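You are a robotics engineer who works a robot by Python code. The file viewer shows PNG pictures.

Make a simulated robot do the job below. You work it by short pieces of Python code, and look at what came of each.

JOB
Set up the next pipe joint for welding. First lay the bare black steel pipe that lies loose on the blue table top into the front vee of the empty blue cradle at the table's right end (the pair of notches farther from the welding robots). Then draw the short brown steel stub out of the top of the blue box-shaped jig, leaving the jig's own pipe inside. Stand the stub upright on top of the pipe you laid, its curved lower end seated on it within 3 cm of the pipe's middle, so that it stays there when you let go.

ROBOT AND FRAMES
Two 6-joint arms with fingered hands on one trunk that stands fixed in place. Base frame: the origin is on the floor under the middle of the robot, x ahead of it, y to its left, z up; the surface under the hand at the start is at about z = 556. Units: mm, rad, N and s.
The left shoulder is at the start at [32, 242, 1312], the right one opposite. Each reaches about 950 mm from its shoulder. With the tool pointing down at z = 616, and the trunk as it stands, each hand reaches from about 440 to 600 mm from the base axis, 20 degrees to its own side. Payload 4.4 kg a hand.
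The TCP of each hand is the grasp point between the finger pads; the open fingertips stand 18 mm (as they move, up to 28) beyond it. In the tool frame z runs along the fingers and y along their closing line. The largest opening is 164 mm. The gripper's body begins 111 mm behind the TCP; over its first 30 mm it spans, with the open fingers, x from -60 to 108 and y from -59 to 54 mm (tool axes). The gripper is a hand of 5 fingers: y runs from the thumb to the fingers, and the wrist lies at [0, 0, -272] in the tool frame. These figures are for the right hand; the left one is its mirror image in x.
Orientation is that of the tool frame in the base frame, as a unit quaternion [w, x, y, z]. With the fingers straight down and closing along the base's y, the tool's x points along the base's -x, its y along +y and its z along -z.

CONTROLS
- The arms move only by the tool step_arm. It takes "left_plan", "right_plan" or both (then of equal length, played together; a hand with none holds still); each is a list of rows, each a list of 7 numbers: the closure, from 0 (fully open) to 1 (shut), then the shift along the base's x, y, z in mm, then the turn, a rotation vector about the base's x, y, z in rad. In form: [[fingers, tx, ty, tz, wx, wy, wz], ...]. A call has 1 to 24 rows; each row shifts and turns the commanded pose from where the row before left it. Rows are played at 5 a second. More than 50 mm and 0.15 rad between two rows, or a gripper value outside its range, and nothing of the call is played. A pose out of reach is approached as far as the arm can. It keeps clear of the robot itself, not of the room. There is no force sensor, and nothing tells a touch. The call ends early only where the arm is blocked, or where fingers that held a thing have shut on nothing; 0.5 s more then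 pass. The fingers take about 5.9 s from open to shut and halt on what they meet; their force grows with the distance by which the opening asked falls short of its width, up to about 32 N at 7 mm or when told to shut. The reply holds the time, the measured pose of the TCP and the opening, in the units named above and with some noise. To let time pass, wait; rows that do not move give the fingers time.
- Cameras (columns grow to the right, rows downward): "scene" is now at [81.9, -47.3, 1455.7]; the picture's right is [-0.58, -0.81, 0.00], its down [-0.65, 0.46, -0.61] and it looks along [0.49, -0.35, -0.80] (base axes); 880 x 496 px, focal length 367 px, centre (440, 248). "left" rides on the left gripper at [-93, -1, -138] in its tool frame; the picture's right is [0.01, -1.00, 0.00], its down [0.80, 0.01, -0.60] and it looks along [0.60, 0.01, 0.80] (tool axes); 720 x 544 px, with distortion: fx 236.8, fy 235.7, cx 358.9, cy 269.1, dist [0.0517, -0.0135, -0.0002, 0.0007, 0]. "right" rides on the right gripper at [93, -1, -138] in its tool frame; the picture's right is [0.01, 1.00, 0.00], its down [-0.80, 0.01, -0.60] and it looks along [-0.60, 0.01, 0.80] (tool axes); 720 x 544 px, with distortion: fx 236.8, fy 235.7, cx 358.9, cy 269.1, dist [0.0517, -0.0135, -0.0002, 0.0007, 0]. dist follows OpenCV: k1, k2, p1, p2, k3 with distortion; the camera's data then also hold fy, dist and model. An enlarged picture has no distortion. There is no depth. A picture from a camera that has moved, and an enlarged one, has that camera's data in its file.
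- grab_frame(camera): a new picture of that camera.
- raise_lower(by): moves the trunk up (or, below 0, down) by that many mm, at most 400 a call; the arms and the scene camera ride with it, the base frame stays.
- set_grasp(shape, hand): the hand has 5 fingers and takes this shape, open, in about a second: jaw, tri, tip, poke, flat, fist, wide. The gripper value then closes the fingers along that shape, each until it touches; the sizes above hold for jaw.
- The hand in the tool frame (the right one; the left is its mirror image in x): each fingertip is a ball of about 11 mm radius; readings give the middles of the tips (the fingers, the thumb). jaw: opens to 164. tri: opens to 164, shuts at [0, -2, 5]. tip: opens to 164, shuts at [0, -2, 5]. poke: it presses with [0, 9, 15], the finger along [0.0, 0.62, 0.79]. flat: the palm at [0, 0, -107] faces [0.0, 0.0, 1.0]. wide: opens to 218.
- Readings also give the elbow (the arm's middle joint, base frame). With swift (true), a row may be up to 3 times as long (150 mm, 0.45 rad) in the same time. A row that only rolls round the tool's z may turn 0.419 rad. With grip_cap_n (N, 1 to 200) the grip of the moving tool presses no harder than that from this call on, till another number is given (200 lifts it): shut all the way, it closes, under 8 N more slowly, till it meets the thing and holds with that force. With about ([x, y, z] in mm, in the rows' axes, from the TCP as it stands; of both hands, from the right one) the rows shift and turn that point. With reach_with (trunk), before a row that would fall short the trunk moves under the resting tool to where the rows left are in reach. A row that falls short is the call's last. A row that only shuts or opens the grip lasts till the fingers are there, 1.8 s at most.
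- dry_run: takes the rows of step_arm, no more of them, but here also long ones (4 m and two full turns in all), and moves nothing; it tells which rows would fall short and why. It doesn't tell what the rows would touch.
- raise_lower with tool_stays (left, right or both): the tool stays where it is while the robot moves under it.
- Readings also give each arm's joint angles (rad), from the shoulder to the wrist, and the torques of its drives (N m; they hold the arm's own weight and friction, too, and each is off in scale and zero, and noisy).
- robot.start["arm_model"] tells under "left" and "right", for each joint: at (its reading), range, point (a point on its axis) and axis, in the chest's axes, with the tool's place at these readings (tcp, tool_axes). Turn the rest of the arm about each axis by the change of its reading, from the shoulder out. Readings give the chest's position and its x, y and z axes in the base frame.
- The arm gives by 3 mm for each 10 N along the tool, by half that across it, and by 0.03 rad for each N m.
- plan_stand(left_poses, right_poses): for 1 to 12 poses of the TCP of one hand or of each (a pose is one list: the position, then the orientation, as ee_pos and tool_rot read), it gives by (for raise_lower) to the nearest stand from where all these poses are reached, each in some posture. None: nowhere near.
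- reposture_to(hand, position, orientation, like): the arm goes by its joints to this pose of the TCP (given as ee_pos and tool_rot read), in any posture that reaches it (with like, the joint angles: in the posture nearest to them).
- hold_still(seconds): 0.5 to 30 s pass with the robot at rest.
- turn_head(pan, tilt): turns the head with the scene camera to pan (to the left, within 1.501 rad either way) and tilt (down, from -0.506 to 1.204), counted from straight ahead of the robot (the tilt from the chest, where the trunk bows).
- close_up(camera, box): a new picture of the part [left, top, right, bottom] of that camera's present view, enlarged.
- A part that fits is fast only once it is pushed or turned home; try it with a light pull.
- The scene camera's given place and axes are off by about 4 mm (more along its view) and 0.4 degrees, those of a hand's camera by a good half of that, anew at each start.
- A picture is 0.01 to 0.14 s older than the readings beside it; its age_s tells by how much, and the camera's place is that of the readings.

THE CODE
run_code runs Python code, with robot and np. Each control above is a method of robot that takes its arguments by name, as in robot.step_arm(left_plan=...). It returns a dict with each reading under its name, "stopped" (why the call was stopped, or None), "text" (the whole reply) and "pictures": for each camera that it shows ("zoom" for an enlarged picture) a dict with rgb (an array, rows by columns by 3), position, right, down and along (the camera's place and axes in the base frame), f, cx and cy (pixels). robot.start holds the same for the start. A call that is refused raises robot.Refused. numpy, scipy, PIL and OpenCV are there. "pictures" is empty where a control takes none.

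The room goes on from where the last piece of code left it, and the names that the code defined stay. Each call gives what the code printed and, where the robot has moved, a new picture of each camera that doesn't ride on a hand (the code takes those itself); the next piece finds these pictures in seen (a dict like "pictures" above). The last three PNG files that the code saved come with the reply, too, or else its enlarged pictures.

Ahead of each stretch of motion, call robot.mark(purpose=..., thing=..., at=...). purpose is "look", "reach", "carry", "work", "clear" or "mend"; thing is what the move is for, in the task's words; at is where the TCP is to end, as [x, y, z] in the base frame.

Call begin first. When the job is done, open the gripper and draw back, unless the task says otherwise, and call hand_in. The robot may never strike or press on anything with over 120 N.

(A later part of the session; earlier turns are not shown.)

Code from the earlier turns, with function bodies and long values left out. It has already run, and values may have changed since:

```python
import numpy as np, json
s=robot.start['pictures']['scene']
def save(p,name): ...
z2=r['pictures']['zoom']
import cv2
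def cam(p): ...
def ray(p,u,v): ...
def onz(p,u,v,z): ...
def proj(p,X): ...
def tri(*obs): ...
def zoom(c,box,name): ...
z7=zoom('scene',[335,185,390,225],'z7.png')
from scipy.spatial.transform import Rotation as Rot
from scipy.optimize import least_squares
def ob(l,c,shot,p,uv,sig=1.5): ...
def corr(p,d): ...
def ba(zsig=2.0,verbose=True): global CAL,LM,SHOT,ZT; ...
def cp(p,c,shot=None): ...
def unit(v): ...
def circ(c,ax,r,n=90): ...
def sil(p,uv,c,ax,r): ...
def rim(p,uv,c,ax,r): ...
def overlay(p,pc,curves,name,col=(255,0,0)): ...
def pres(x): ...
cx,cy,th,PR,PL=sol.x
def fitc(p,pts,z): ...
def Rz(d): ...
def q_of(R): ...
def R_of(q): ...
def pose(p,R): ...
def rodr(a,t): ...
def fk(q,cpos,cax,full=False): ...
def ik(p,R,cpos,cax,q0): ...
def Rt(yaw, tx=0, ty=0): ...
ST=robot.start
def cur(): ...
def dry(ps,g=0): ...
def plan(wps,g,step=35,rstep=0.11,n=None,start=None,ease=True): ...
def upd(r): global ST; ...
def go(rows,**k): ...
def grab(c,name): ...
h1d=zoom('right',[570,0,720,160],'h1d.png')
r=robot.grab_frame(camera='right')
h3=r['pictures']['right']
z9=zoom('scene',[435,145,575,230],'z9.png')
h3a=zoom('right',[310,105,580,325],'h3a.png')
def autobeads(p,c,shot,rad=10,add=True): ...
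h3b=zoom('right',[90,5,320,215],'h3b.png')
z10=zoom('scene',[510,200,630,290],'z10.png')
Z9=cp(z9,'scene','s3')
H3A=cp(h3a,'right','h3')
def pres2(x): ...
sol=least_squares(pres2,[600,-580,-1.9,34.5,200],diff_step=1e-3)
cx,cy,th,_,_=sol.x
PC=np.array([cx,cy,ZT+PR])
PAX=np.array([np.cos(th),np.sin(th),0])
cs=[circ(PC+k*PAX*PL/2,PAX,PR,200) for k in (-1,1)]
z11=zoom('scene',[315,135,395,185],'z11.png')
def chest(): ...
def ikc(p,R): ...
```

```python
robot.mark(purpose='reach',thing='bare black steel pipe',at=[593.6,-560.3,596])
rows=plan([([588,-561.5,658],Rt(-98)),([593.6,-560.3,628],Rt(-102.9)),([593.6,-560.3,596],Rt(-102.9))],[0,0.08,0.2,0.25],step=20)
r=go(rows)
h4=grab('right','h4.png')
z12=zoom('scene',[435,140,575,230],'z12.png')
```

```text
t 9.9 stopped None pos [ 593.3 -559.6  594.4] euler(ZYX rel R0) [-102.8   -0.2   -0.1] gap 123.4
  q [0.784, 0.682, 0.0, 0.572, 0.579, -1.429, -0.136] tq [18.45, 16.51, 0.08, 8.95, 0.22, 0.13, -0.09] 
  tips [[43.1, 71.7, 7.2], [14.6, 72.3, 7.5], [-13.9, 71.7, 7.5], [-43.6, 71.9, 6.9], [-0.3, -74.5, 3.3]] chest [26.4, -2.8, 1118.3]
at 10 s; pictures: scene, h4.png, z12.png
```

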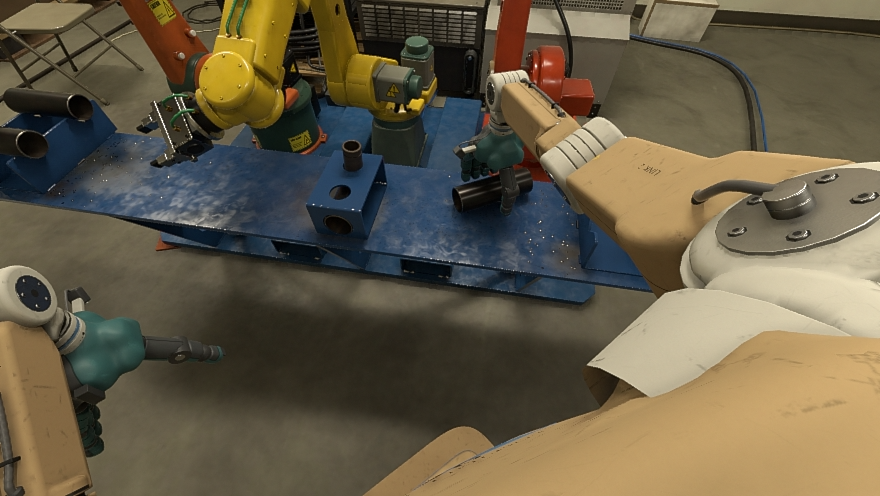

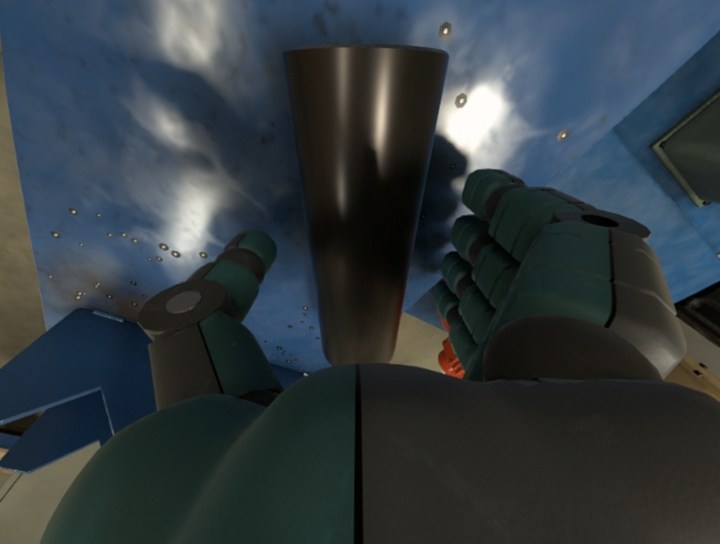

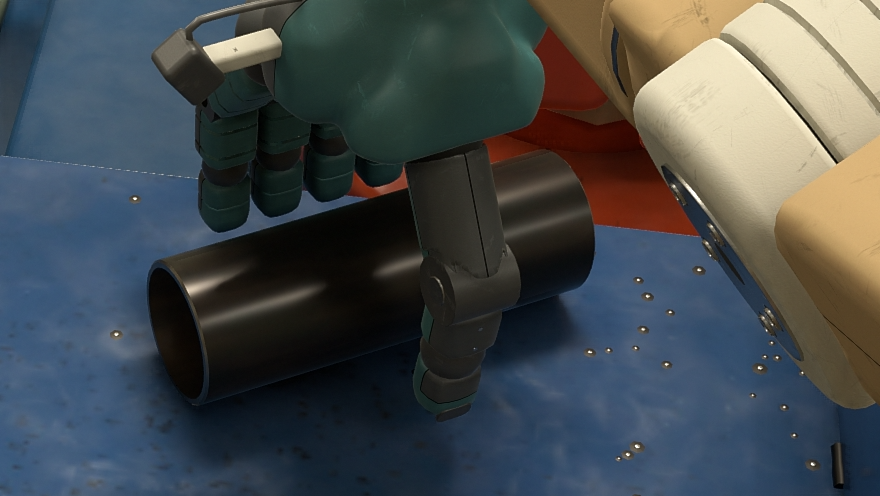

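```python
robot.mark(purpose='reach',thing='bare black steel pipe',at=[594.5,-560.3,587.5])
r=go([[0.4,0.6,-0.3,-4,0,0,0],[0.5,0.6,-0.3,-3,0,0,0],[1,0,0,0,0,0,0],[1,0,0,0,0,0,0],[1,0,0,0,0,0,0]])
h5=grab('right','h5.png')
z12=zoom('scene',[435,140,575,230],'z12.png')
```

```text
t 13.6 stopped None pos [ 592.7 -560.7  586.3] euler(ZYX rel R0) [-102.9   -0.2   -0.3] gap 63.1
  q [0.803, 0.674, 0.0, 0.513, 0.571, -1.396, -0.155] tq [21.05, 16.58, 0.26, 10.98, 0.59, 0.59, -0.04] 
  tips [[43.0, 38.8, 6.0], [14.1, 40.2, 6.9], [-14.2, 38.7, 6.0], [-43.4, 39.1, 6.1], [-0.4, -48.8, 2.9]] chest [26.7, -3.2, 1118.2]
at 14 s; pictures: scene, h5.png, z12.png
```

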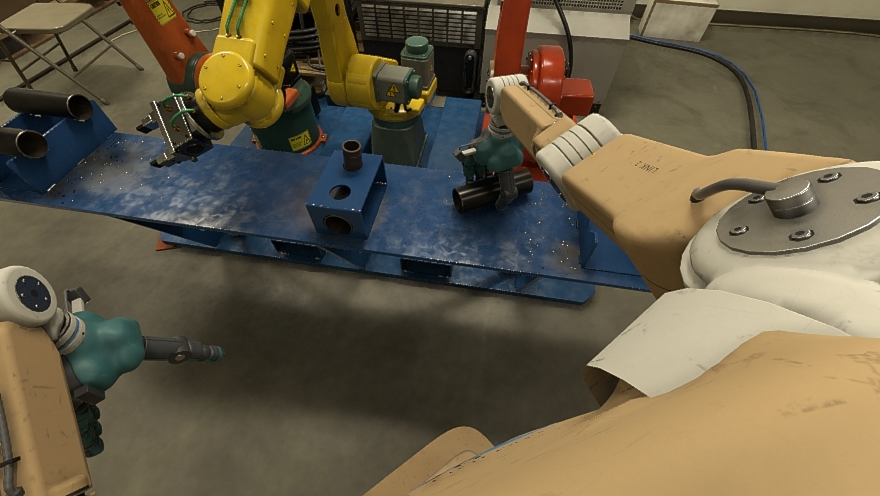

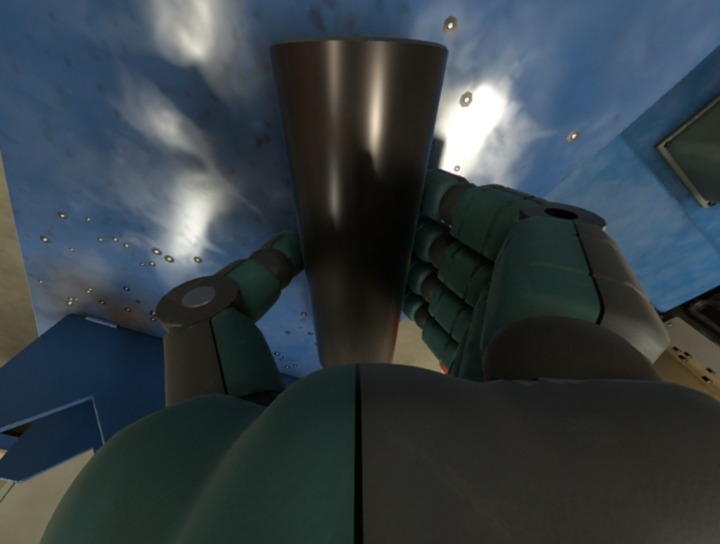

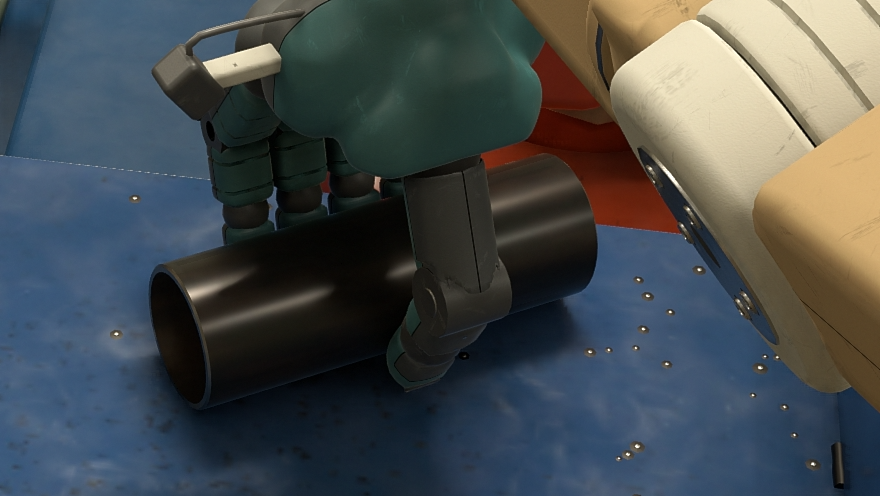

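```python
VEE=np.mean([LM[k] for k in ('cLbot_in','cLbot_out','cRbot_in','cRbot_out')],0)
d=LM['cRbot_in']+LM['cRbot_out']-LM['cLbot_in']-LM['cLbot_out']; VYAW=np.degrees(np.arctan2(d[1],d[0])); print(VEE,VYAW)
print(ikc([294,-686,715],Rt(-135,7)),ikc([294,-686,668],Rt(-135,7)),ikc([380,-645,735],Rt(-128,5)))
robot.mark(purpose='carry',thing='bare black steel pipe',at=[295,-687,666])
rows=plan([([590,-561,640],Rt(-103)),([550,-570,715],Rt(-110,1)),([400,-635,735],Rt(-128,5)),([295,-687,712],Rt(VYAW,7))],1,step=26)
print(len(rows))
r=go(rows)
h6=grab('right','h6.png')
```

```text
[ 291.4903 -683.8826  620.6127] -134.9593070627482
(array([-0.3 ,  1.54,  0.  ,  1.41,  1.68, -1.32,  0.5 ]), 0.0) (array([-0.2 ,  1.37,  0.  ,  1.35,  1.5 , -1.37,  0.48]), 0.0) (array([ 0.06,  1.34,  0.  ,  1.42,  1.39, -1.59,  0.53]), 0.0)
21
t 18.4 stopped None pos [ 296.7 -685.9  714.3] euler(ZYX rel R0) [-135.     0.3   -6.6] gap 63.1
  q [-0.302, 1.538, 0.0, 1.417, 1.676, -1.309, 0.508] tq [5.87, 27.88, 0.62, -2.41, 0.61, -0.42, -0.05] 
  tips [[43.0, 38.8, 6.0], [14.1, 40.2, 6.9], [-14.2, 38.7, 6.0], [-43.4, 39.1, 6.1], [-0.4, -48.8, 2.9]] chest [25.5, -4.4, 1118.6]
at 18 s; pictures: scene, h6.png
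```

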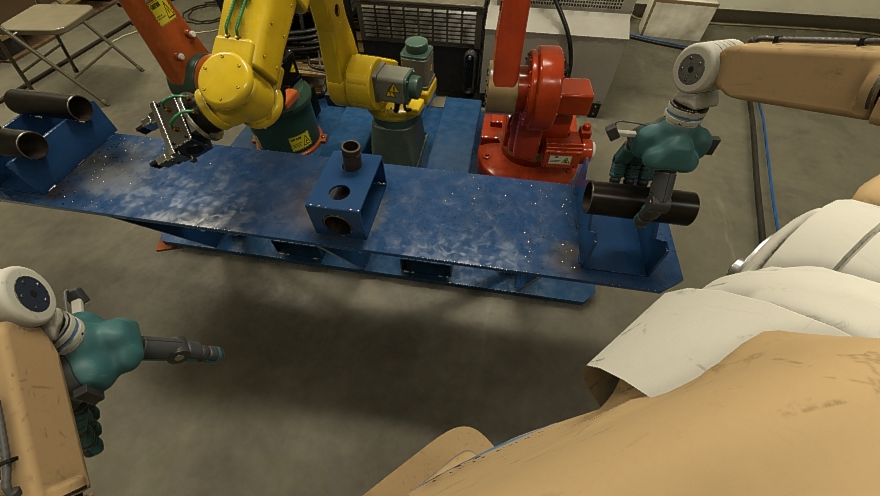

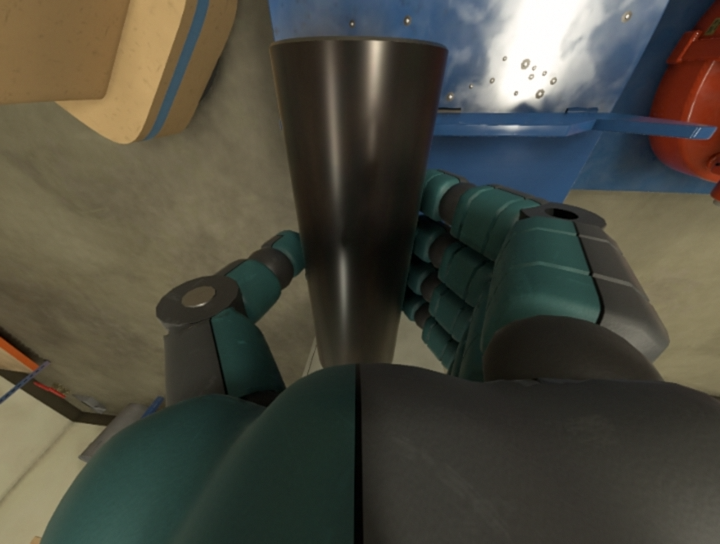

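```python
z13=zoom('scene',[545,165,715,295],'z13.png')
h6a=zoom('right',[250,20,470,190],'h6a.png')
p,R=cur(); c=p+R.apply([0,-4,-4]); ax=R.apply([1,0,0]); print(c,ax)
Z13=cp(z13,'scene'); H6=cp(h6,'right')
cs=[circ(c+k*ax*PL/2,ax,PR,200) for k in (-1,1)]+[np.linspace(LM[a],LM[b],30) for a,b in (('cLbot_in','cLtop_in'),('cRbot_in','cRtop_in'))]
overlay(z13,Z13,cs,'o1.png'); overlay(h6,H6,cs,'o2.png')
print(autobeads(z13,'scene',None,add=False,rad=7))
```

```text
[ 294.2019 -683.4289  718.7332] [0.7072 0.707  0.0044]
[('b20', -0.6, -0.3), ('b23', -0.2, -0.1), ('b24', -0.1, -0.0), ('b25', -0.6, -0.1), ('b26', -0.6, -0.1), ('b27', -0.4, 0.1), ('b28', -0.4, -0.1), ('b29', -0.2, 0.1), ('b30', -0.1, -0.2), ('b31', -0.2, -0.2), ('b32', -0.1, -0.1), ('b33', -0.3, -0.2), ('b34', -0.4, -0.3), ('b35', -0.3, 0.0), ('b36', -0.3, 0.2), ('b40', -0.2, -0.1), ('b41', 0.2, -0.1), ('b9', -0.1, 0.3)]
at 18 s; pictures: h6a.png, o1.png, o2.png
```

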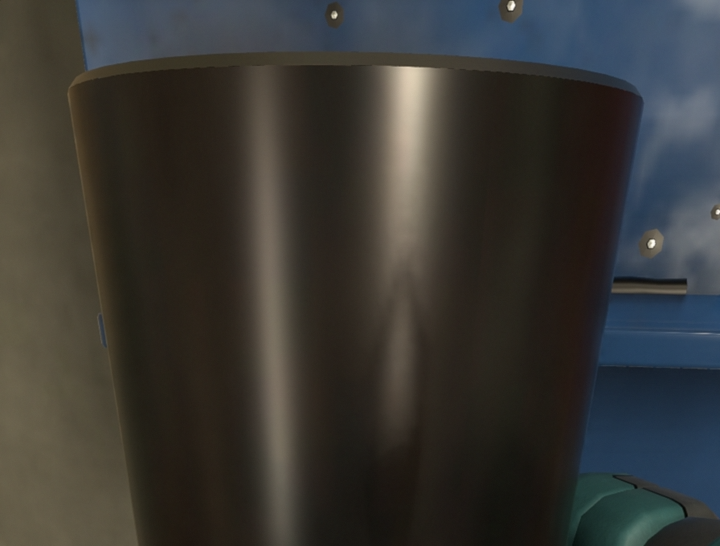

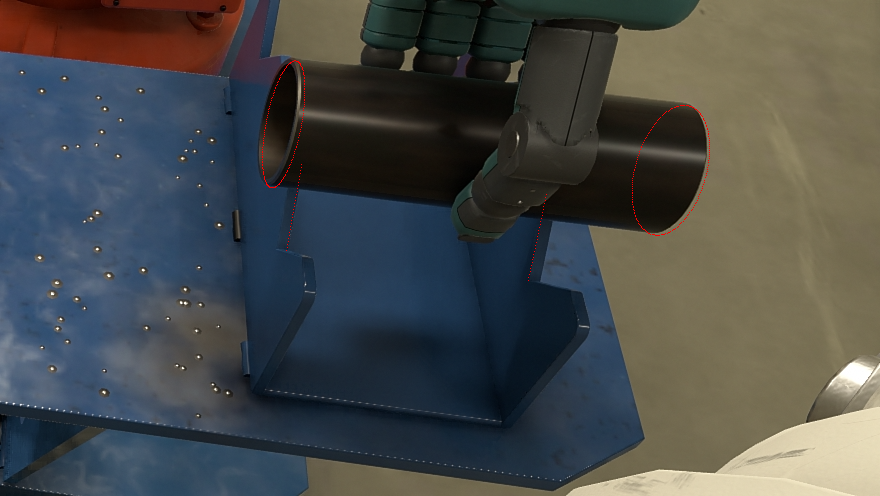

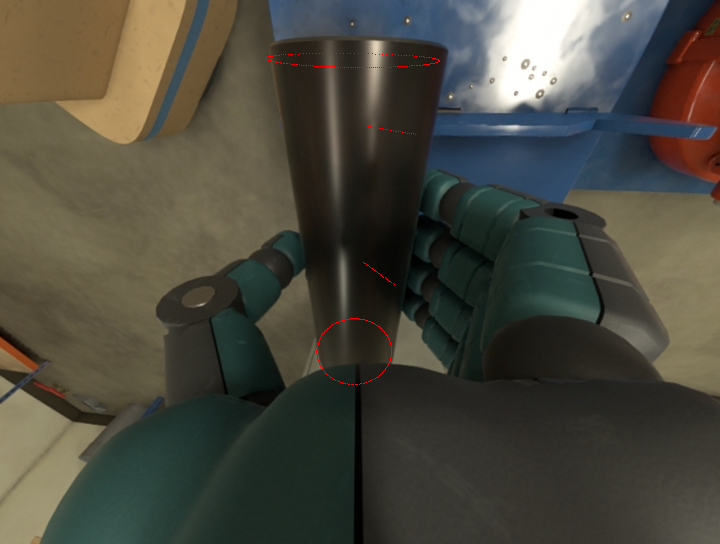

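```python
p,R=cur(); tgt=p+[-3.6,-1.0,-52]
robot.mark(purpose='carry',thing='bare black steel pipe',at=list(map(float,tgt)))
r=go(plan([(tgt,Rt(VYAW,7))],1,n=7))
z14=zoom('scene',[545,165,715,295],'z14.png'); h7=grab('right','h7.png')
PC=VEE+[0,0,48.5]; PAX=np.array([np.cos(np.radians(VYAW)),np.sin(np.radians(VYAW)),0]); PL=202
overlay(z14,cp(z14,'scene'),[circ(PC+k*PAX*PL/2,PAX,PR,200) for k in (-1,1)],'o1.png')
```

```text
t 20.0 stopped None pos [ 294.  -686.   666.8] euler(ZYX rel R0) [-135.    -0.1   -7. ] gap 62.9
  q [-0.206, 1.361, 0.0, 1.353, 1.492, -1.368, 0.482] tq [4.72, 25.26, 0.46, 0.26, 0.32, -0.81, -0.14] 
  tips [[43.0, 38.8, 6.0], [14.1, 40.2, 6.9], [-14.2, 38.7, 6.0], [-43.4, 39.1, 6.1], [-0.4, -48.8, 2.9]] chest [24.2, -4.3, 1117.7]
at 20 s; pictures: scene, z14.png, h7.png, o1.png
```

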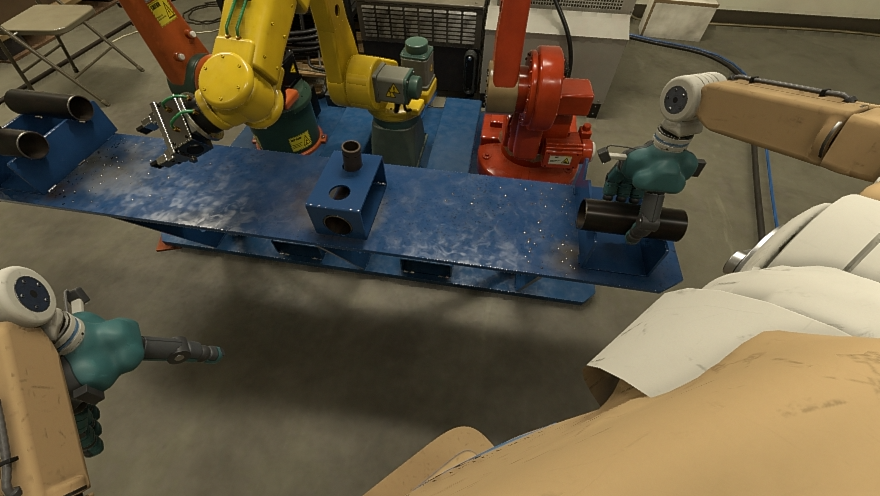

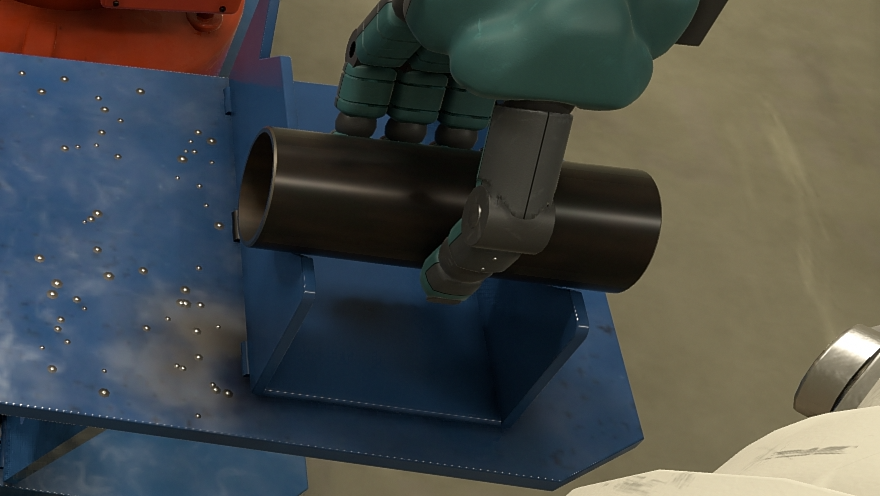

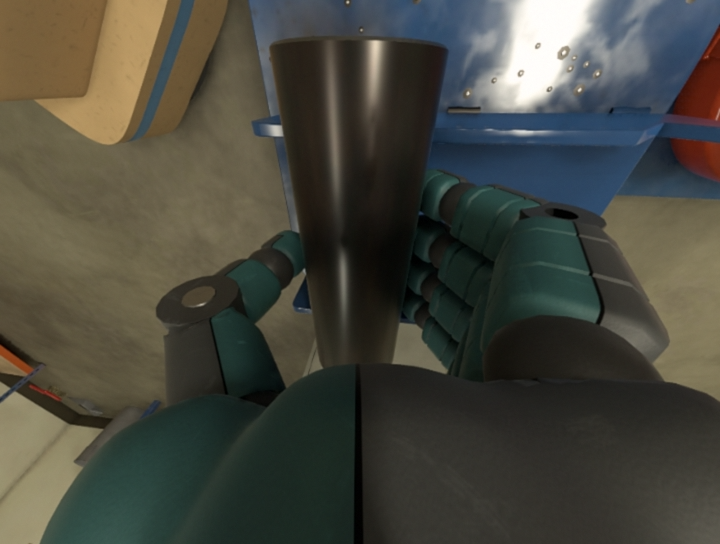

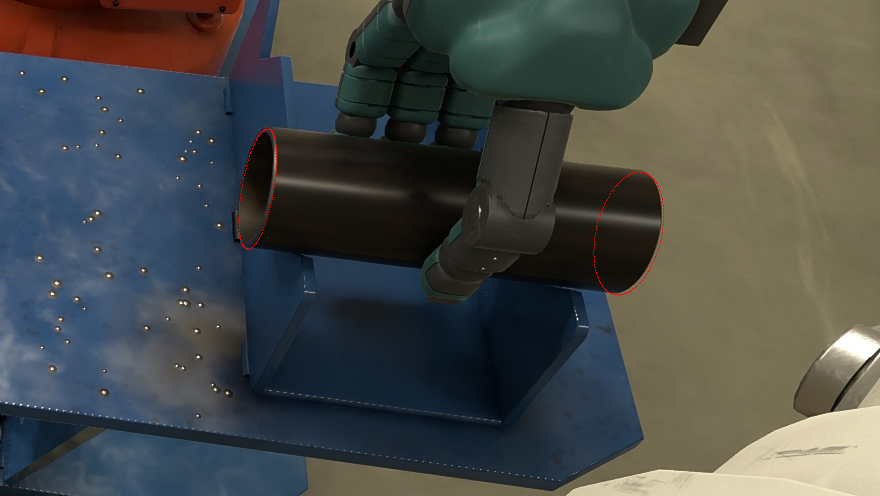

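```python
ob('jigBRbase','right','h1',h1d,(214,448),4); ob('jigBRtop','right','h1',h1d,(415,491),4); ob('jigBRtop','scene','s3',z11,(719,206),4)
ob('jigBLtop','scene','s3',z11,(235,153),3); ob('jigBLtop','scene','s0',z7,(231,159),3)
ob('stubtop','scene','s3',z11,(406,110),2); ob('stubtop','scene','s0',z7,(420,163),2)
ba(2)
Z7=cp(z7,'scene','s0');Z11=cp(z11,'scene','s3');H1D=cp(h1d,'right','h1');Z2=cp(z2,'scene','s0')
zj=LM['jigBRtop'][2]+1
print('jig top',[onz(Z2,*q,zj).round(1) for q in [(274,331),(481,360),(563,126),(375,103)]])
print('hole',fitc(Z7,[(322,345),(333,307),(345,392),(420,412),(500,388),(537,325),(530,297)],zj))
print('hole',fitc(Z11,[(318,308),(330,277),(340,347),(410,365),(480,347),(521,292),(514,265)],zj))
def sres(x):
    c=x[:3];ax=unit([x[3],x[4],1]);r=x[5];ri=x[6]
    e=[sil(Z7,q,c,ax,r) for q in [(321,180),(343,375),(522,180),(532,325)]]
    e+=[sil(Z11,q,c,ax,r) for q in [(311,130),(338,335),(504,125),(517,295)]]
    e+=[rim(Z7,q,c,ax,ri) for q in [(337,163),(420,103),(503,162),(420,222)]]
    e+=[rim(Z11,q,c,ax,ri) for q in [(327,110),(406,59),(485,109),(406,160)]]
    e+=[sil(H1D,q,c,ax,r) for q in [(625,355),(718,364)]]
    return np.array(e)
sol=least_squares(sres,[808,-289,714,0.01,-0.08,23,19],diff_step=1e-4,x_scale=[1,1,1,.02,.02,1,1]); print(sol.x,sol.fun.round(1))
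s3=seen['scene']
print('yellow wrist',tri((cp(s,'scene'),258,149),(cp(s3,'scene'),223,76)),'grip',tri((cp(s,'scene'),197,215),(cp(s3,'scene'),152,164)),'motor',tri((cp(s,'scene'),396,132),(cp(s3,'scene'),393,91)))
```

```text
cost 11.285003074855943 zt 555.8358587430668
{'scene': array([-0.2343,  0.5579, -6.3002, -0.0051, -0.0041, -0.0018]), 'right': array([-0.9424,  0.8124,  3.0013, -0.0036,  0.001 ,  0.0032])}
bad []
cLbot_in [ 340.5 -634.8  620.6]
cLbot_out [ 344.7 -630.5  620.6]
cLtop_in [ 366.2 -660.8  656.3]
cLtop_out [ 370.3 -656.9  655.5]
cRbot_in [ 242.3 -733.   620.2]
cRbot_out [ 238.  -737.3  620.8]
cRtop_in [ 267.6 -758.7  656. ]
cRtop_out [ 263.9 -762.5  656.8]
jigBLtop [ 894.9 -269.2  657.7]
jigBRbase [ 803.  -360.1  556.7]
jigBRtop [ 800.7 -360.8  660.6]
stubtop [ 806.2 -286.6  719.3]
jig top [array([ 752.5, -131.4,  661.6]), array([ 661. , -222.9,  661.6]), array([ 799.1, -360.4,  661.6]), array([ 891. , -268. ,  661.6])]
hole (array([ 811.5, -280.5]), np.float64(25.4), array([-0.1,  0.1,  0.2, -0.4,  0.3, -0. , -0.1]))
hole (array([ 810.9, -280.8]), np.float64(25.26), array([ 0.1, -0.1,  0. , -0.2,  0.2, -0.1,  0. ]))
[ 804.1418 -286.0089  721.4057   -0.0743   -0.0833   22.4137   18.4051] [ 0.   0.2 -0.2 -0.2 -0.  -0.2  0.2  0.2  0.2  0.2  0.2  0.1  0.3  0.1  0.1  0.2 -0.  -0.1]
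yellow wrist (array([ 929.3, -105.1,  893. ]), [0.0, 0.0]) grip (array([991.8, 105.1, 731.6]), [1.8, 1.8]) motor (array([1254.9, -650.3,  526.9]), [1.7, 1.7])
at 20 s; pictures: none, as the robot has not moved
```

```python
STOP=np.array([805,-286.3,720.5]); SAX=unit([-0.074,-0.080,1])
def align(a,b):
    a=unit(a);b=unit(b);v=np.cross(a,b); n=np.linalg.norm(v)
    return Rot.from_rotvec(v/n*np.arctan2(n,a@b)) if n>1e-9 else Rot.identity()
RG=align([0,0,1],SAX)*Rt(-25,0,-26)
PG=STOP-20*SAX-RG.apply([0,-2,5])
PRE=PG-RG.apply([0,0,1])*65
print(PG,PRE,ikc(PG,RG),ikc(PRE,RG),ikc(PG+60*SAX,RG),ikc([292,-681,765],Rt(-115,0,-26)),ikc([305,-660,830],Rt(-115,0,-26)))
robot.mark(purpose='clear',thing='bare black steel pipe',at=[335,-650,750])
r=go([[0.42,0,0,0,0,0,0]])
p,R=cur()
rows=plan([(p+[3,-1,42],R),([345,-640,752],Rt(-128,6,-3)),([560,-455,790],Rt(-75,0,-15)),(PRE,RG)],[0.42,0.33,0.25,0.05,0],step=38,rstep=0.125,n=24,ease=False)
print(np.array(rows).round(2)); print(robot.dry_run(right_plan=rows)['text'])
h8=grab('right','h8.png')
```

```text
[ 804.9945 -282.3332  705.2191] [ 774.907  -274.8997  762.3548] (array([ 0.96,  0.25,  0.  ,  0.86,  0.1 , -1.25, -0.99]), 0.0) (array([ 0.89,  0.26,  0.  ,  1.16,  0.1 , -1.5 , -0.97]), 0.0) (array([ 0.97,  0.28,  0.  ,  1.  ,  0.13, -1.42, -0.99]), 0.0) (array([-0.32,  1.64,  0.  ,  1.84,  1.18, -1.47,  0.72]), 0.0) (array([-0.37,  1.93,  0.  ,  1.87,  1.44, -1.37,  0.78]), 8.4)
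t 22.2 stopped None pos [ 294.4 -687.3  661.4] euler(ZYX rel R0) [-135.     0.    -7.2] gap 93.6
  q [-0.192, 1.342, 0.0, 1.335, 1.475, -1.377, 0.471] tq [3.47, 23.9, -0.07, 0.65, 0.17, -0.38, -0.01] 
  tips [[42.6, 57.2, 8.0], [14.3, 58.3, 7.0], [-14.1, 58.4, 6.8], [-42.5, 58.0, 7.2], [0.0, -61.4, 2.7]] chest [24.0, -3.9, 1117.6]
[[ 0.36  1.6  -0.97 31.02  0.    0.    0.  ]
 [ 0.31  5.78  3.27 23.23 -0.01  0.    0.02]
 [ 0.29 16.73 17.44 19.81 -0.02  0.01  0.04]
 [ 0.26 20.82 21.98 14.03 -0.02  0.01  0.04]
 [ 0.24 18.85 17.99  7.32 -0.02 -0.    0.08]
 [ 0.22 19.54 17.84  6.34 -0.02 -0.01  0.09]
 [ 0.2  20.4  18.09  5.75 -0.02 -0.01  0.09]
 [ 0.18 21.11 18.3   5.13 -0.02 -0.01  0.09]
 [ 0.16 21.66 18.46  4.47 -0.02 -0.01  0.09]
 [ 0.14 22.06 18.58  3.79 -0.02 -0.01  0.09]
 [ 0.12 22.3  18.65  3.07 -0.02 -0.01  0.09]
 [ 0.1  22.39 18.68  2.32 -0.02 -0.01  0.09]
 [ 0.08 22.33 18.67  1.54 -0.02 -0.01  0.09]
 [ 0.06 22.12 18.61  0.73 -0.02 -0.01  0.09]
 [ 0.05 21.87 18.55 -0.05 -0.02 -0.02  0.09]
 [ 0.04 21.94 18.57 -0.6  -0.01 -0.02  0.09]
 [ 0.04 22.04 18.6  -1.16 -0.01 -0.02  0.09]
 [ 0.03 22.14 18.63 -1.74 -0.01 -0.02  0.09]
 [ 0.03 22.23 18.66 -2.35 -0.01 -0.02  0.09]
 [ 0.02 22.33 18.7  -2.98 -0.01 -0.02  0.09]
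 [ 0.02 22.43 18.73 -3.63 -0.01 -0.02  0.09]
 [ 0.01 22.52 18.76 -4.31 -0.01 -0.02  0.09]
 [ 0.01 22.62 18.79 -5.02 -0.01 -0.02  0.09]
 [ 0.   22.71 18.82 -5.75 -0.01 -0.02  0.09]]
right hand would fall short: row 11, 12, 13, 14 (row 11: joint 5 at its end (1 is at the shoulder); short by 11.0 mm and 0.035 rad; another posture of the arm reaches the last pose; with reach_with the robot looks for a place from which the rows are in reach)
right fingertips at the last pose, as now bent (base frame): [[767.0, -205.0, 742.0], [790.0, -217.0, 755.0], [812.0, -229.0, 768.0], [834.0, -241.0, 782.0], [749.0, -331.0, 753.0]]
at 22 s; pictures: scene, h8.png
```

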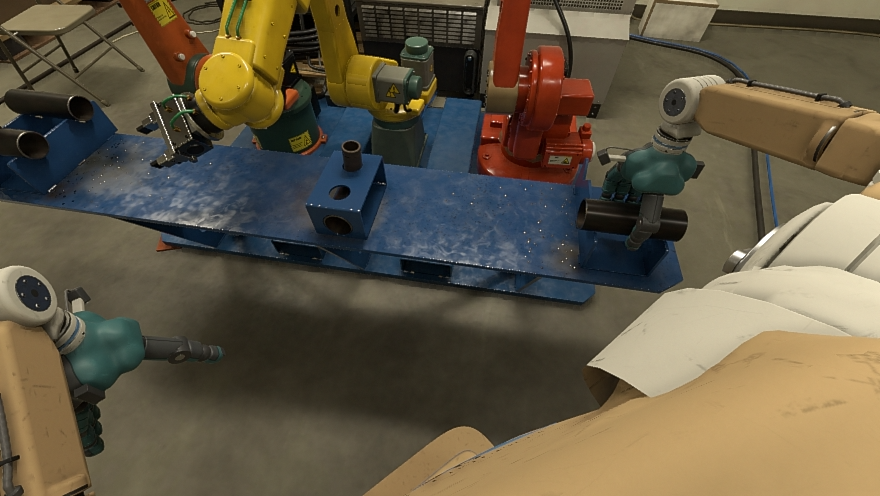

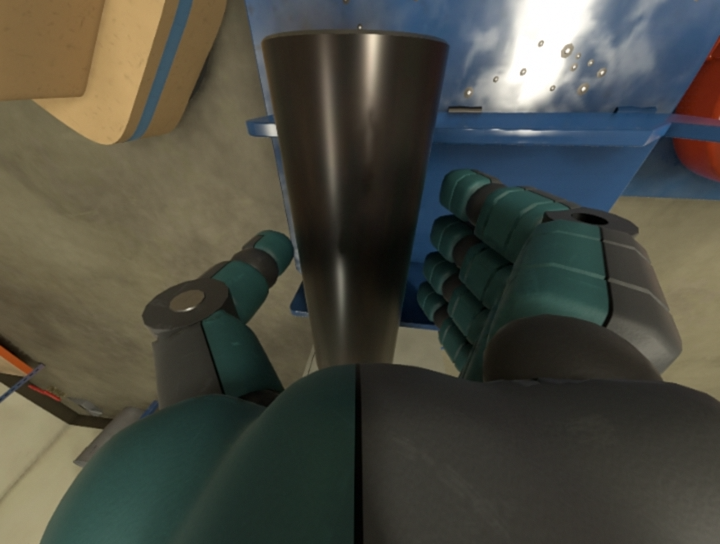

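```python
p,R=cur()
robot.mark(purpose='reach',thing='short brown steel stub',at=list(map(float,PG)))
rows=plan([(p+[2,0,42],R),([350,-645,745],Rt(-128,6,-2)),([605,-495,770],Rt(-75,0,-11)),(PRE,RG)],[0.42,0.33,0.25,0.05,0],step=34,rstep=0.135,n=24,ease=False)
r=go(rows)
if r:
    r=upd(robot.set_grasp(shape='tri',hand='right'))
    h9=grab('right','h9.png')
    z15=zoom('scene',[545,165,715,295],'z15.png')
    overlay(z15,cp(z15,'scene'),[circ(PC+k*PAX*PL/2,PAX,PR,200) for k in (-1,1)],'o1.png')
```

```text
t 28.0 stopped None pos [ 774.4 -275.1  762.4] euler(ZYX rel R0) [-28.  -27.7   6.8] gap 164.1
  q [0.873, 0.264, 0.0, 1.201, 0.106, -1.506, -0.974] tq [20.92, 7.99, 0.3, 11.3, -0.1, 1.38, 0.02] 
  tips [[44.1, 94.6, 5.6], [14.4, 94.1, 6.2], [-13.8, 94.4, 6.8], [-42.9, 94.0, 6.0], [-0.7, -96.9, 2.9]] chest [26.5, -0.1, 1116.9]
t 28.9 stopped None pos [ 774.6 -275.1  762.8] euler(ZYX rel R0) [-27.9 -27.7   6.8] gap 164.1
  q [0.873, 0.264, 0.0, 1.201, 0.106, -1.506, -0.974] tq [20.65, 7.39, 0.29, 11.72, -0.2, 1.24, 0.0] 
  tips [[44.1, 94.6, 5.6], [14.4, 94.1, 6.2], [-13.8, 94.4, 6.8], [-42.9, 94.0, 6.0], [-0.7, -96.9, 2.9]] chest [26.5, 0.0, 1117.0]
at 29 s; pictures: scene, h9.png, z15.png, o1.png
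```

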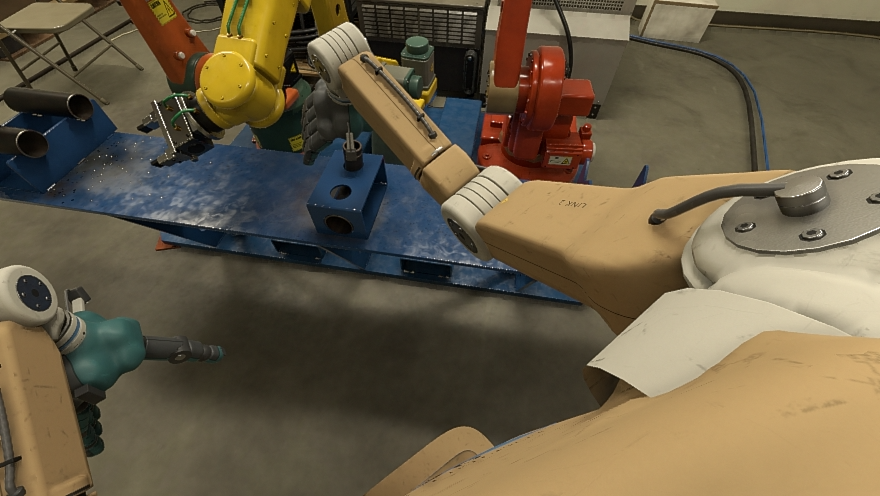

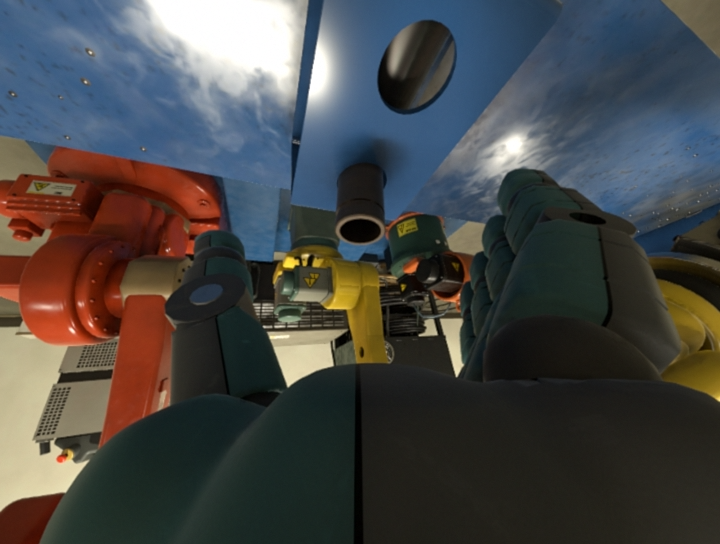

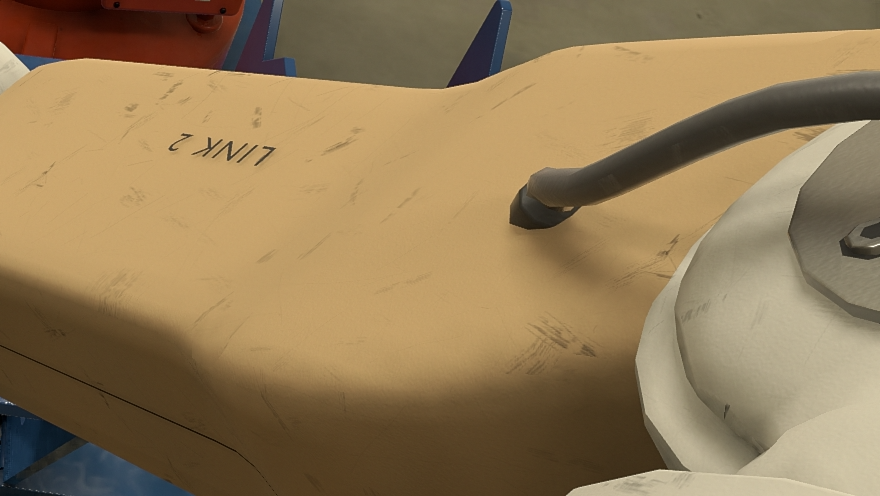

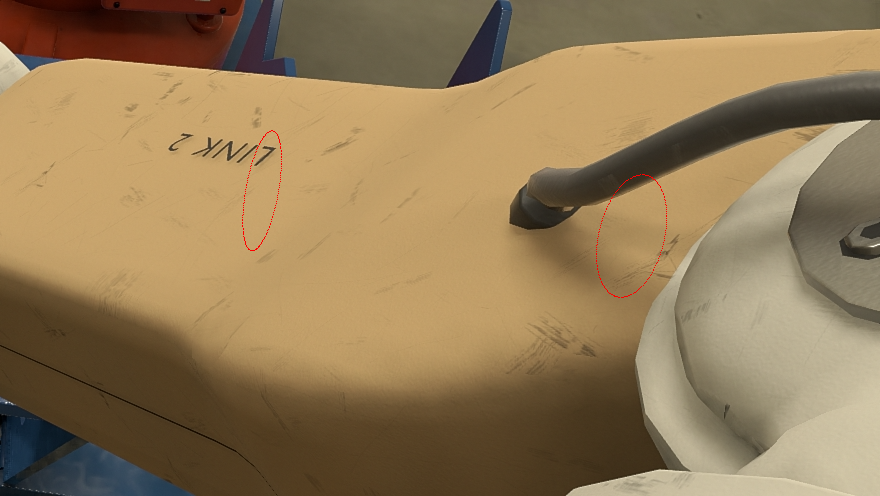

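```python
h9a=zoom('right',[300,150,420,255],'h9a.png'); H9A=cp(h9a,'right')
overlay(h9a,H9A,[circ(STOP,SAX,18.4,120),circ(STOP,SAX,22.4,120),circ(STOP-59*SAX,SAX,22.4,120),circ([811.2,-280.6,661.6],[0,0,1],25.3,120)],'o1.png')
```

```text
at 29 s; pictures: h9a.png, o1.png
```

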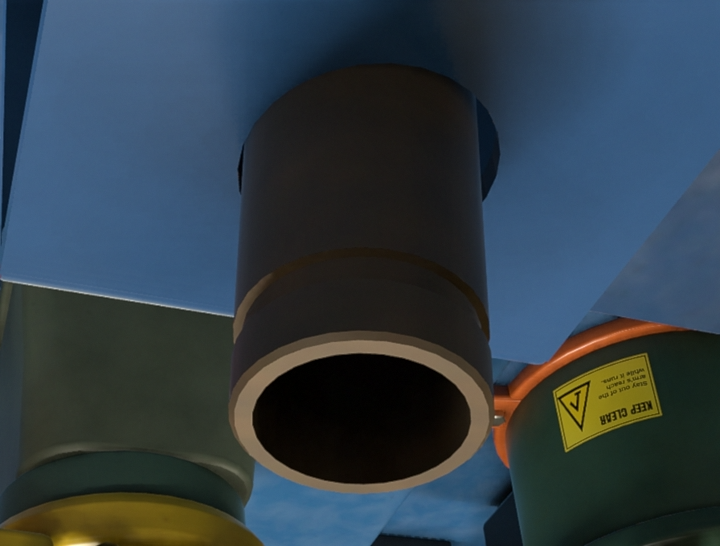

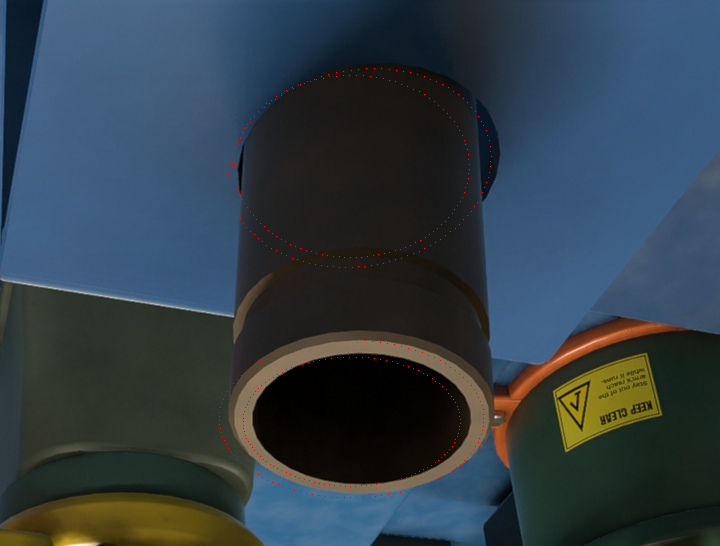

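```python
STOP=STOP+RG.apply([0,1.7,0]); PG=STOP-20*SAX-RG.apply([0,-1,5]); print(PG)
robot.mark(purpose='reach',thing='short brown steel stub',at=list(map(float,PG)))
r=go(plan([(PG,RG)],[0.1,0.48],n=11))
h10=grab('right','h10.png'); z16=zoom('scene',[290,100,420,200],'z16.png')
```

```text
[ 805.2877 -281.7017  705.2913]
t 31.6 stopped None pos [ 805.2 -282.   703.6] euler(ZYX rel R0) [-27.9 -27.7   6.8] gap 82.3
  q [0.937, 0.251, 0.0, 0.895, 0.099, -1.265, -0.991] tq [21.79, 8.27, 0.23, 12.0, -0.09, 1.08, 0.03] 
  tips [[43.7, 53.1, 6.5], [13.9, 53.7, 6.7], [-13.5, 52.6, 6.5], [-42.7, 52.8, 6.9], [0.0, -53.6, 3.1]] chest [26.7, -0.1, 1117.0]
at 32 s; pictures: scene, h10.png, z16.png
```

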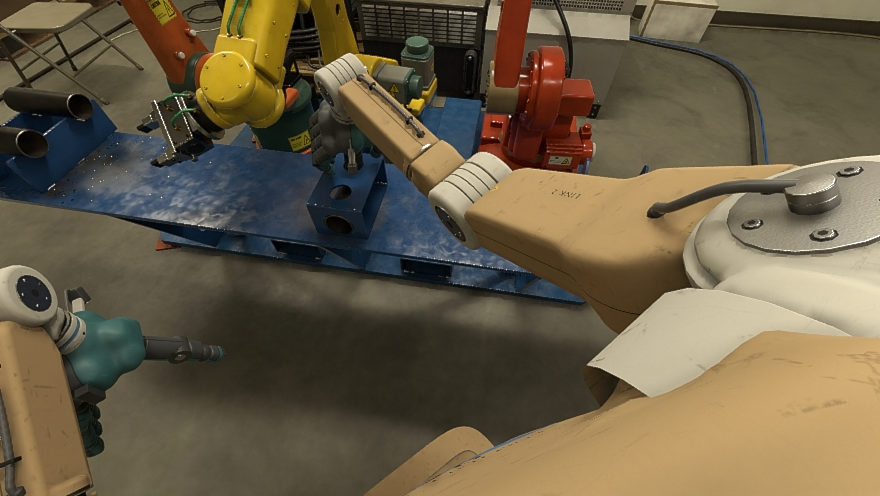

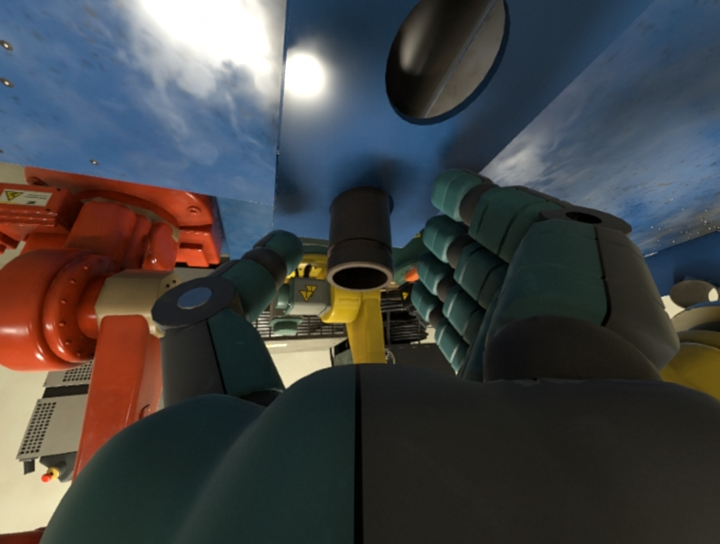

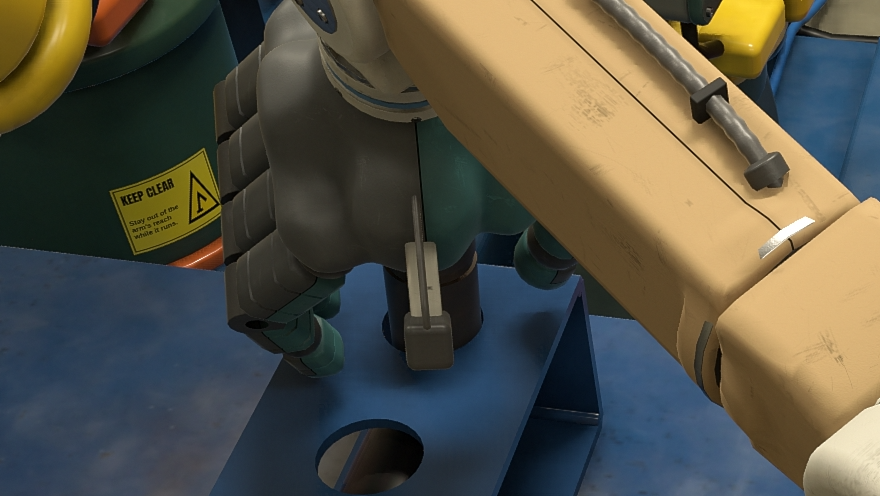

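```python
print(ST['right_shape'])
r=go([[1,0,0,0,0,0,0],[1,0,0,0,0,0,0]])
h11=grab('right','h11.png'); z17=zoom('scene',[290,100,420,200],'z17.png'); h11a=zoom('right',[270,165,450,305],'h11a.png')
```

```text
tri
t 35.5 stopped None pos [ 805.7 -281.7  703.1] euler(ZYX rel R0) [-28.1 -27.7   7. ] gap 35.8
  q [0.939, 0.253, 0.0, 0.892, 0.103, -1.264, -0.991] tq [22.52, 9.62, 0.2, 11.77, -0.76, 1.15, -0.02] 
  tips [[43.4, 26.9, 7.5], [13.9, 27.5, 7.3], [-14.0, 27.3, 7.7], [-43.2, 25.4, 7.0], [-0.3, -32.6, 2.0]] chest [27.0, 0.0, 1116.9]
at 36 s; pictures: scene, h11.png, z17.png, h11a.png
```

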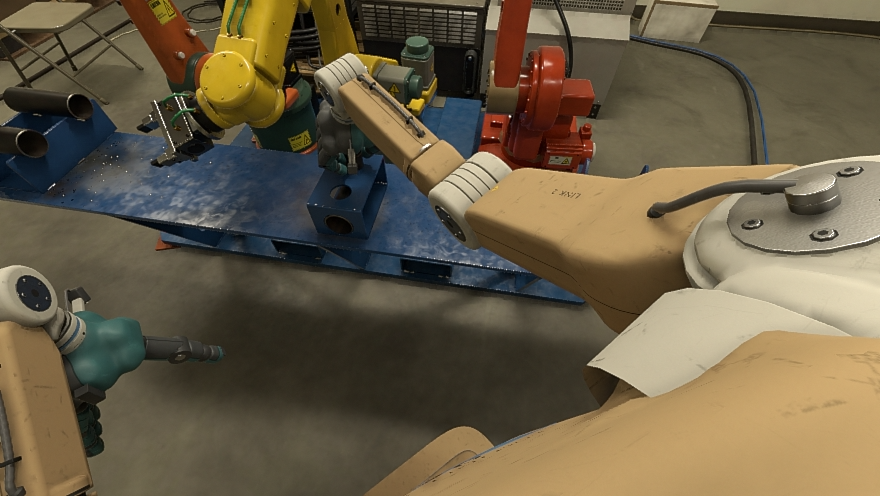

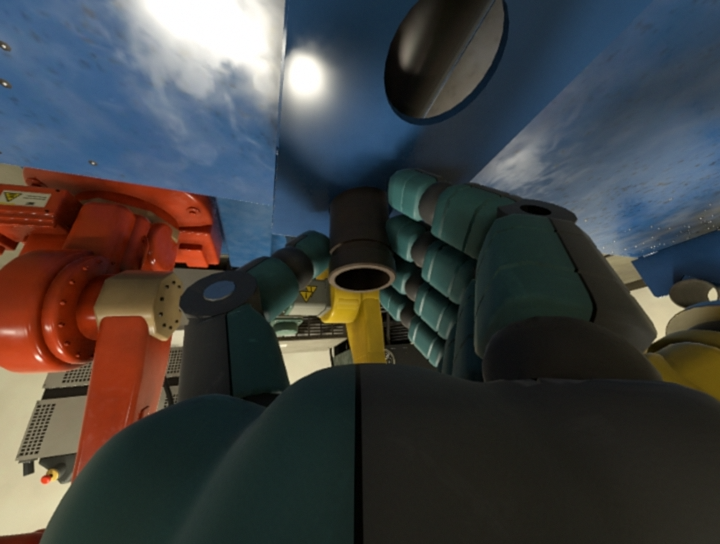

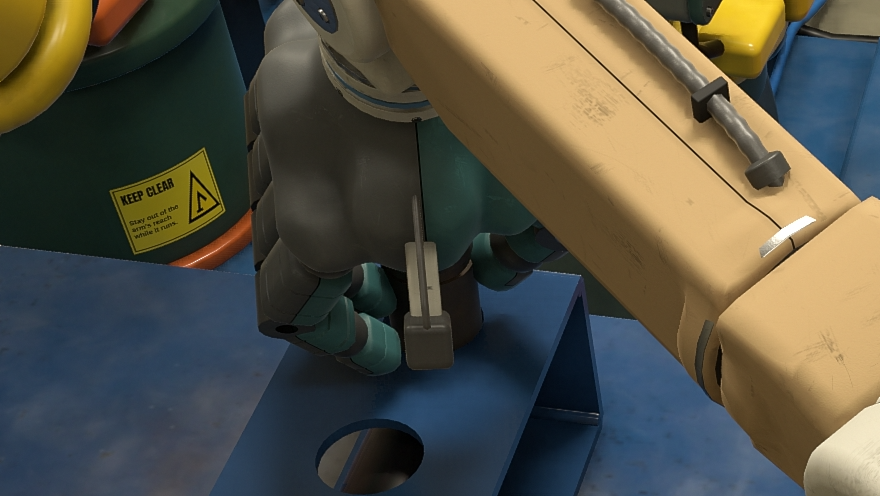

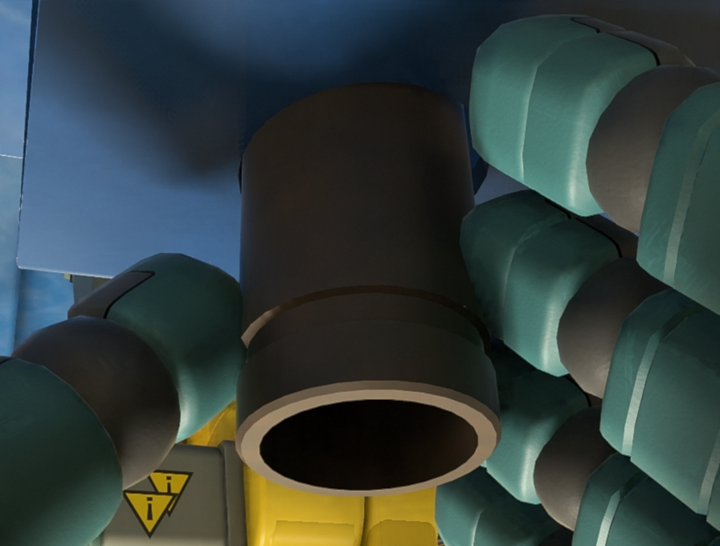

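```python
def fitstub(pc,sils,rims,c0,a0,r=22.4,ri=18.4):
    a0=unit(a0); e1=unit(np.cross(a0,[1,0,0])); e2=np.cross(a0,e1)
    def f(x):
        c=c0+x[:3]; ax=unit(a0+x[3]*e1+x[4]*e2); e=[sil(pc,q,c,ax,r) for q in sils]
        for q in rims:
            o,d=ray(pc,*q); X=o+d*((c-o)@ax)/(d@ax); u=unit(X-c); t=np.cross(ax,u)
            e.append((np.linalg.norm(X-c)-ri)*abs(unit(np.cross(d,t))@u))
        return np.array(e)
    s_=least_squares(f,np.zeros(5)); x=s_.x
    return c0+x[:3],unit(a0+x[3]*e1+x[4]*e2),s_.fun.round(2)
print(fitstub(H9A,[(243,150),(235,310),(477,100),(488,305)],[(253,418),(362,353),(471,416),(362,484)],STOP,SAX))
c,a,e=fitstub(cp(h11a,'right'),[(242,160),(241,270),(463,105),(473,200)],[(260,448),(368,399),(479,440),(370,490)],STOP,SAX); print(c,a,e)
p,R=cur(); a2=unit(a+SAX)
tgt=p+70*a2
robot.mark(purpose='work',thing='short brown steel stub',at=list(map(float,tgt)))
if np.degrees(np.arccos(a@SAX))<5:
    r=go(plan([(p+20*a2+[0.7,0.7,0],R),(tgt+[1.5,1.5,0],R)],1,n=10))
h12=grab('right','h12.png'); z18=zoom('scene',[290,80,420,200],'z18.png'); h12a=zoom('right',[260,150,460,305],'h12a.png')
```

```text
(array([ 804.0246, -284.0721,  721.2747]), array([-0.0729, -0.0824,  0.9939]), array([ 0.14, -0.09,  0.13, -0.13, -0.1 ,  0.06, -0.05,  0.06]))
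[ 805.5968 -282.4331  721.9608] [-0.0611 -0.0478  0.997 ] [ 0.11 -0.16  0.13 -0.18  0.05  0.01  0.05  0.01]
t 38.0 stopped None pos [ 801.3 -287.   773.8] euler(ZYX rel R0) [-27.9 -27.7   6.9] gap 35.8
  q [0.967, 0.291, 0.0, 1.049, 0.134, -1.449, -0.991] tq [24.04, 9.01, 0.16, 12.76, -0.41, 1.59, -0.09] 
  tips [[42.9, 25.8, 6.9], [13.9, 27.5, 7.3], [-14.0, 27.3, 7.7], [-43.2, 25.4, 7.0], [-0.3, -32.6, 2.0]] chest [28.0, -0.3, 1117.5]
at 38 s; pictures: scene, h12.png, z18.png, h12a.png
```

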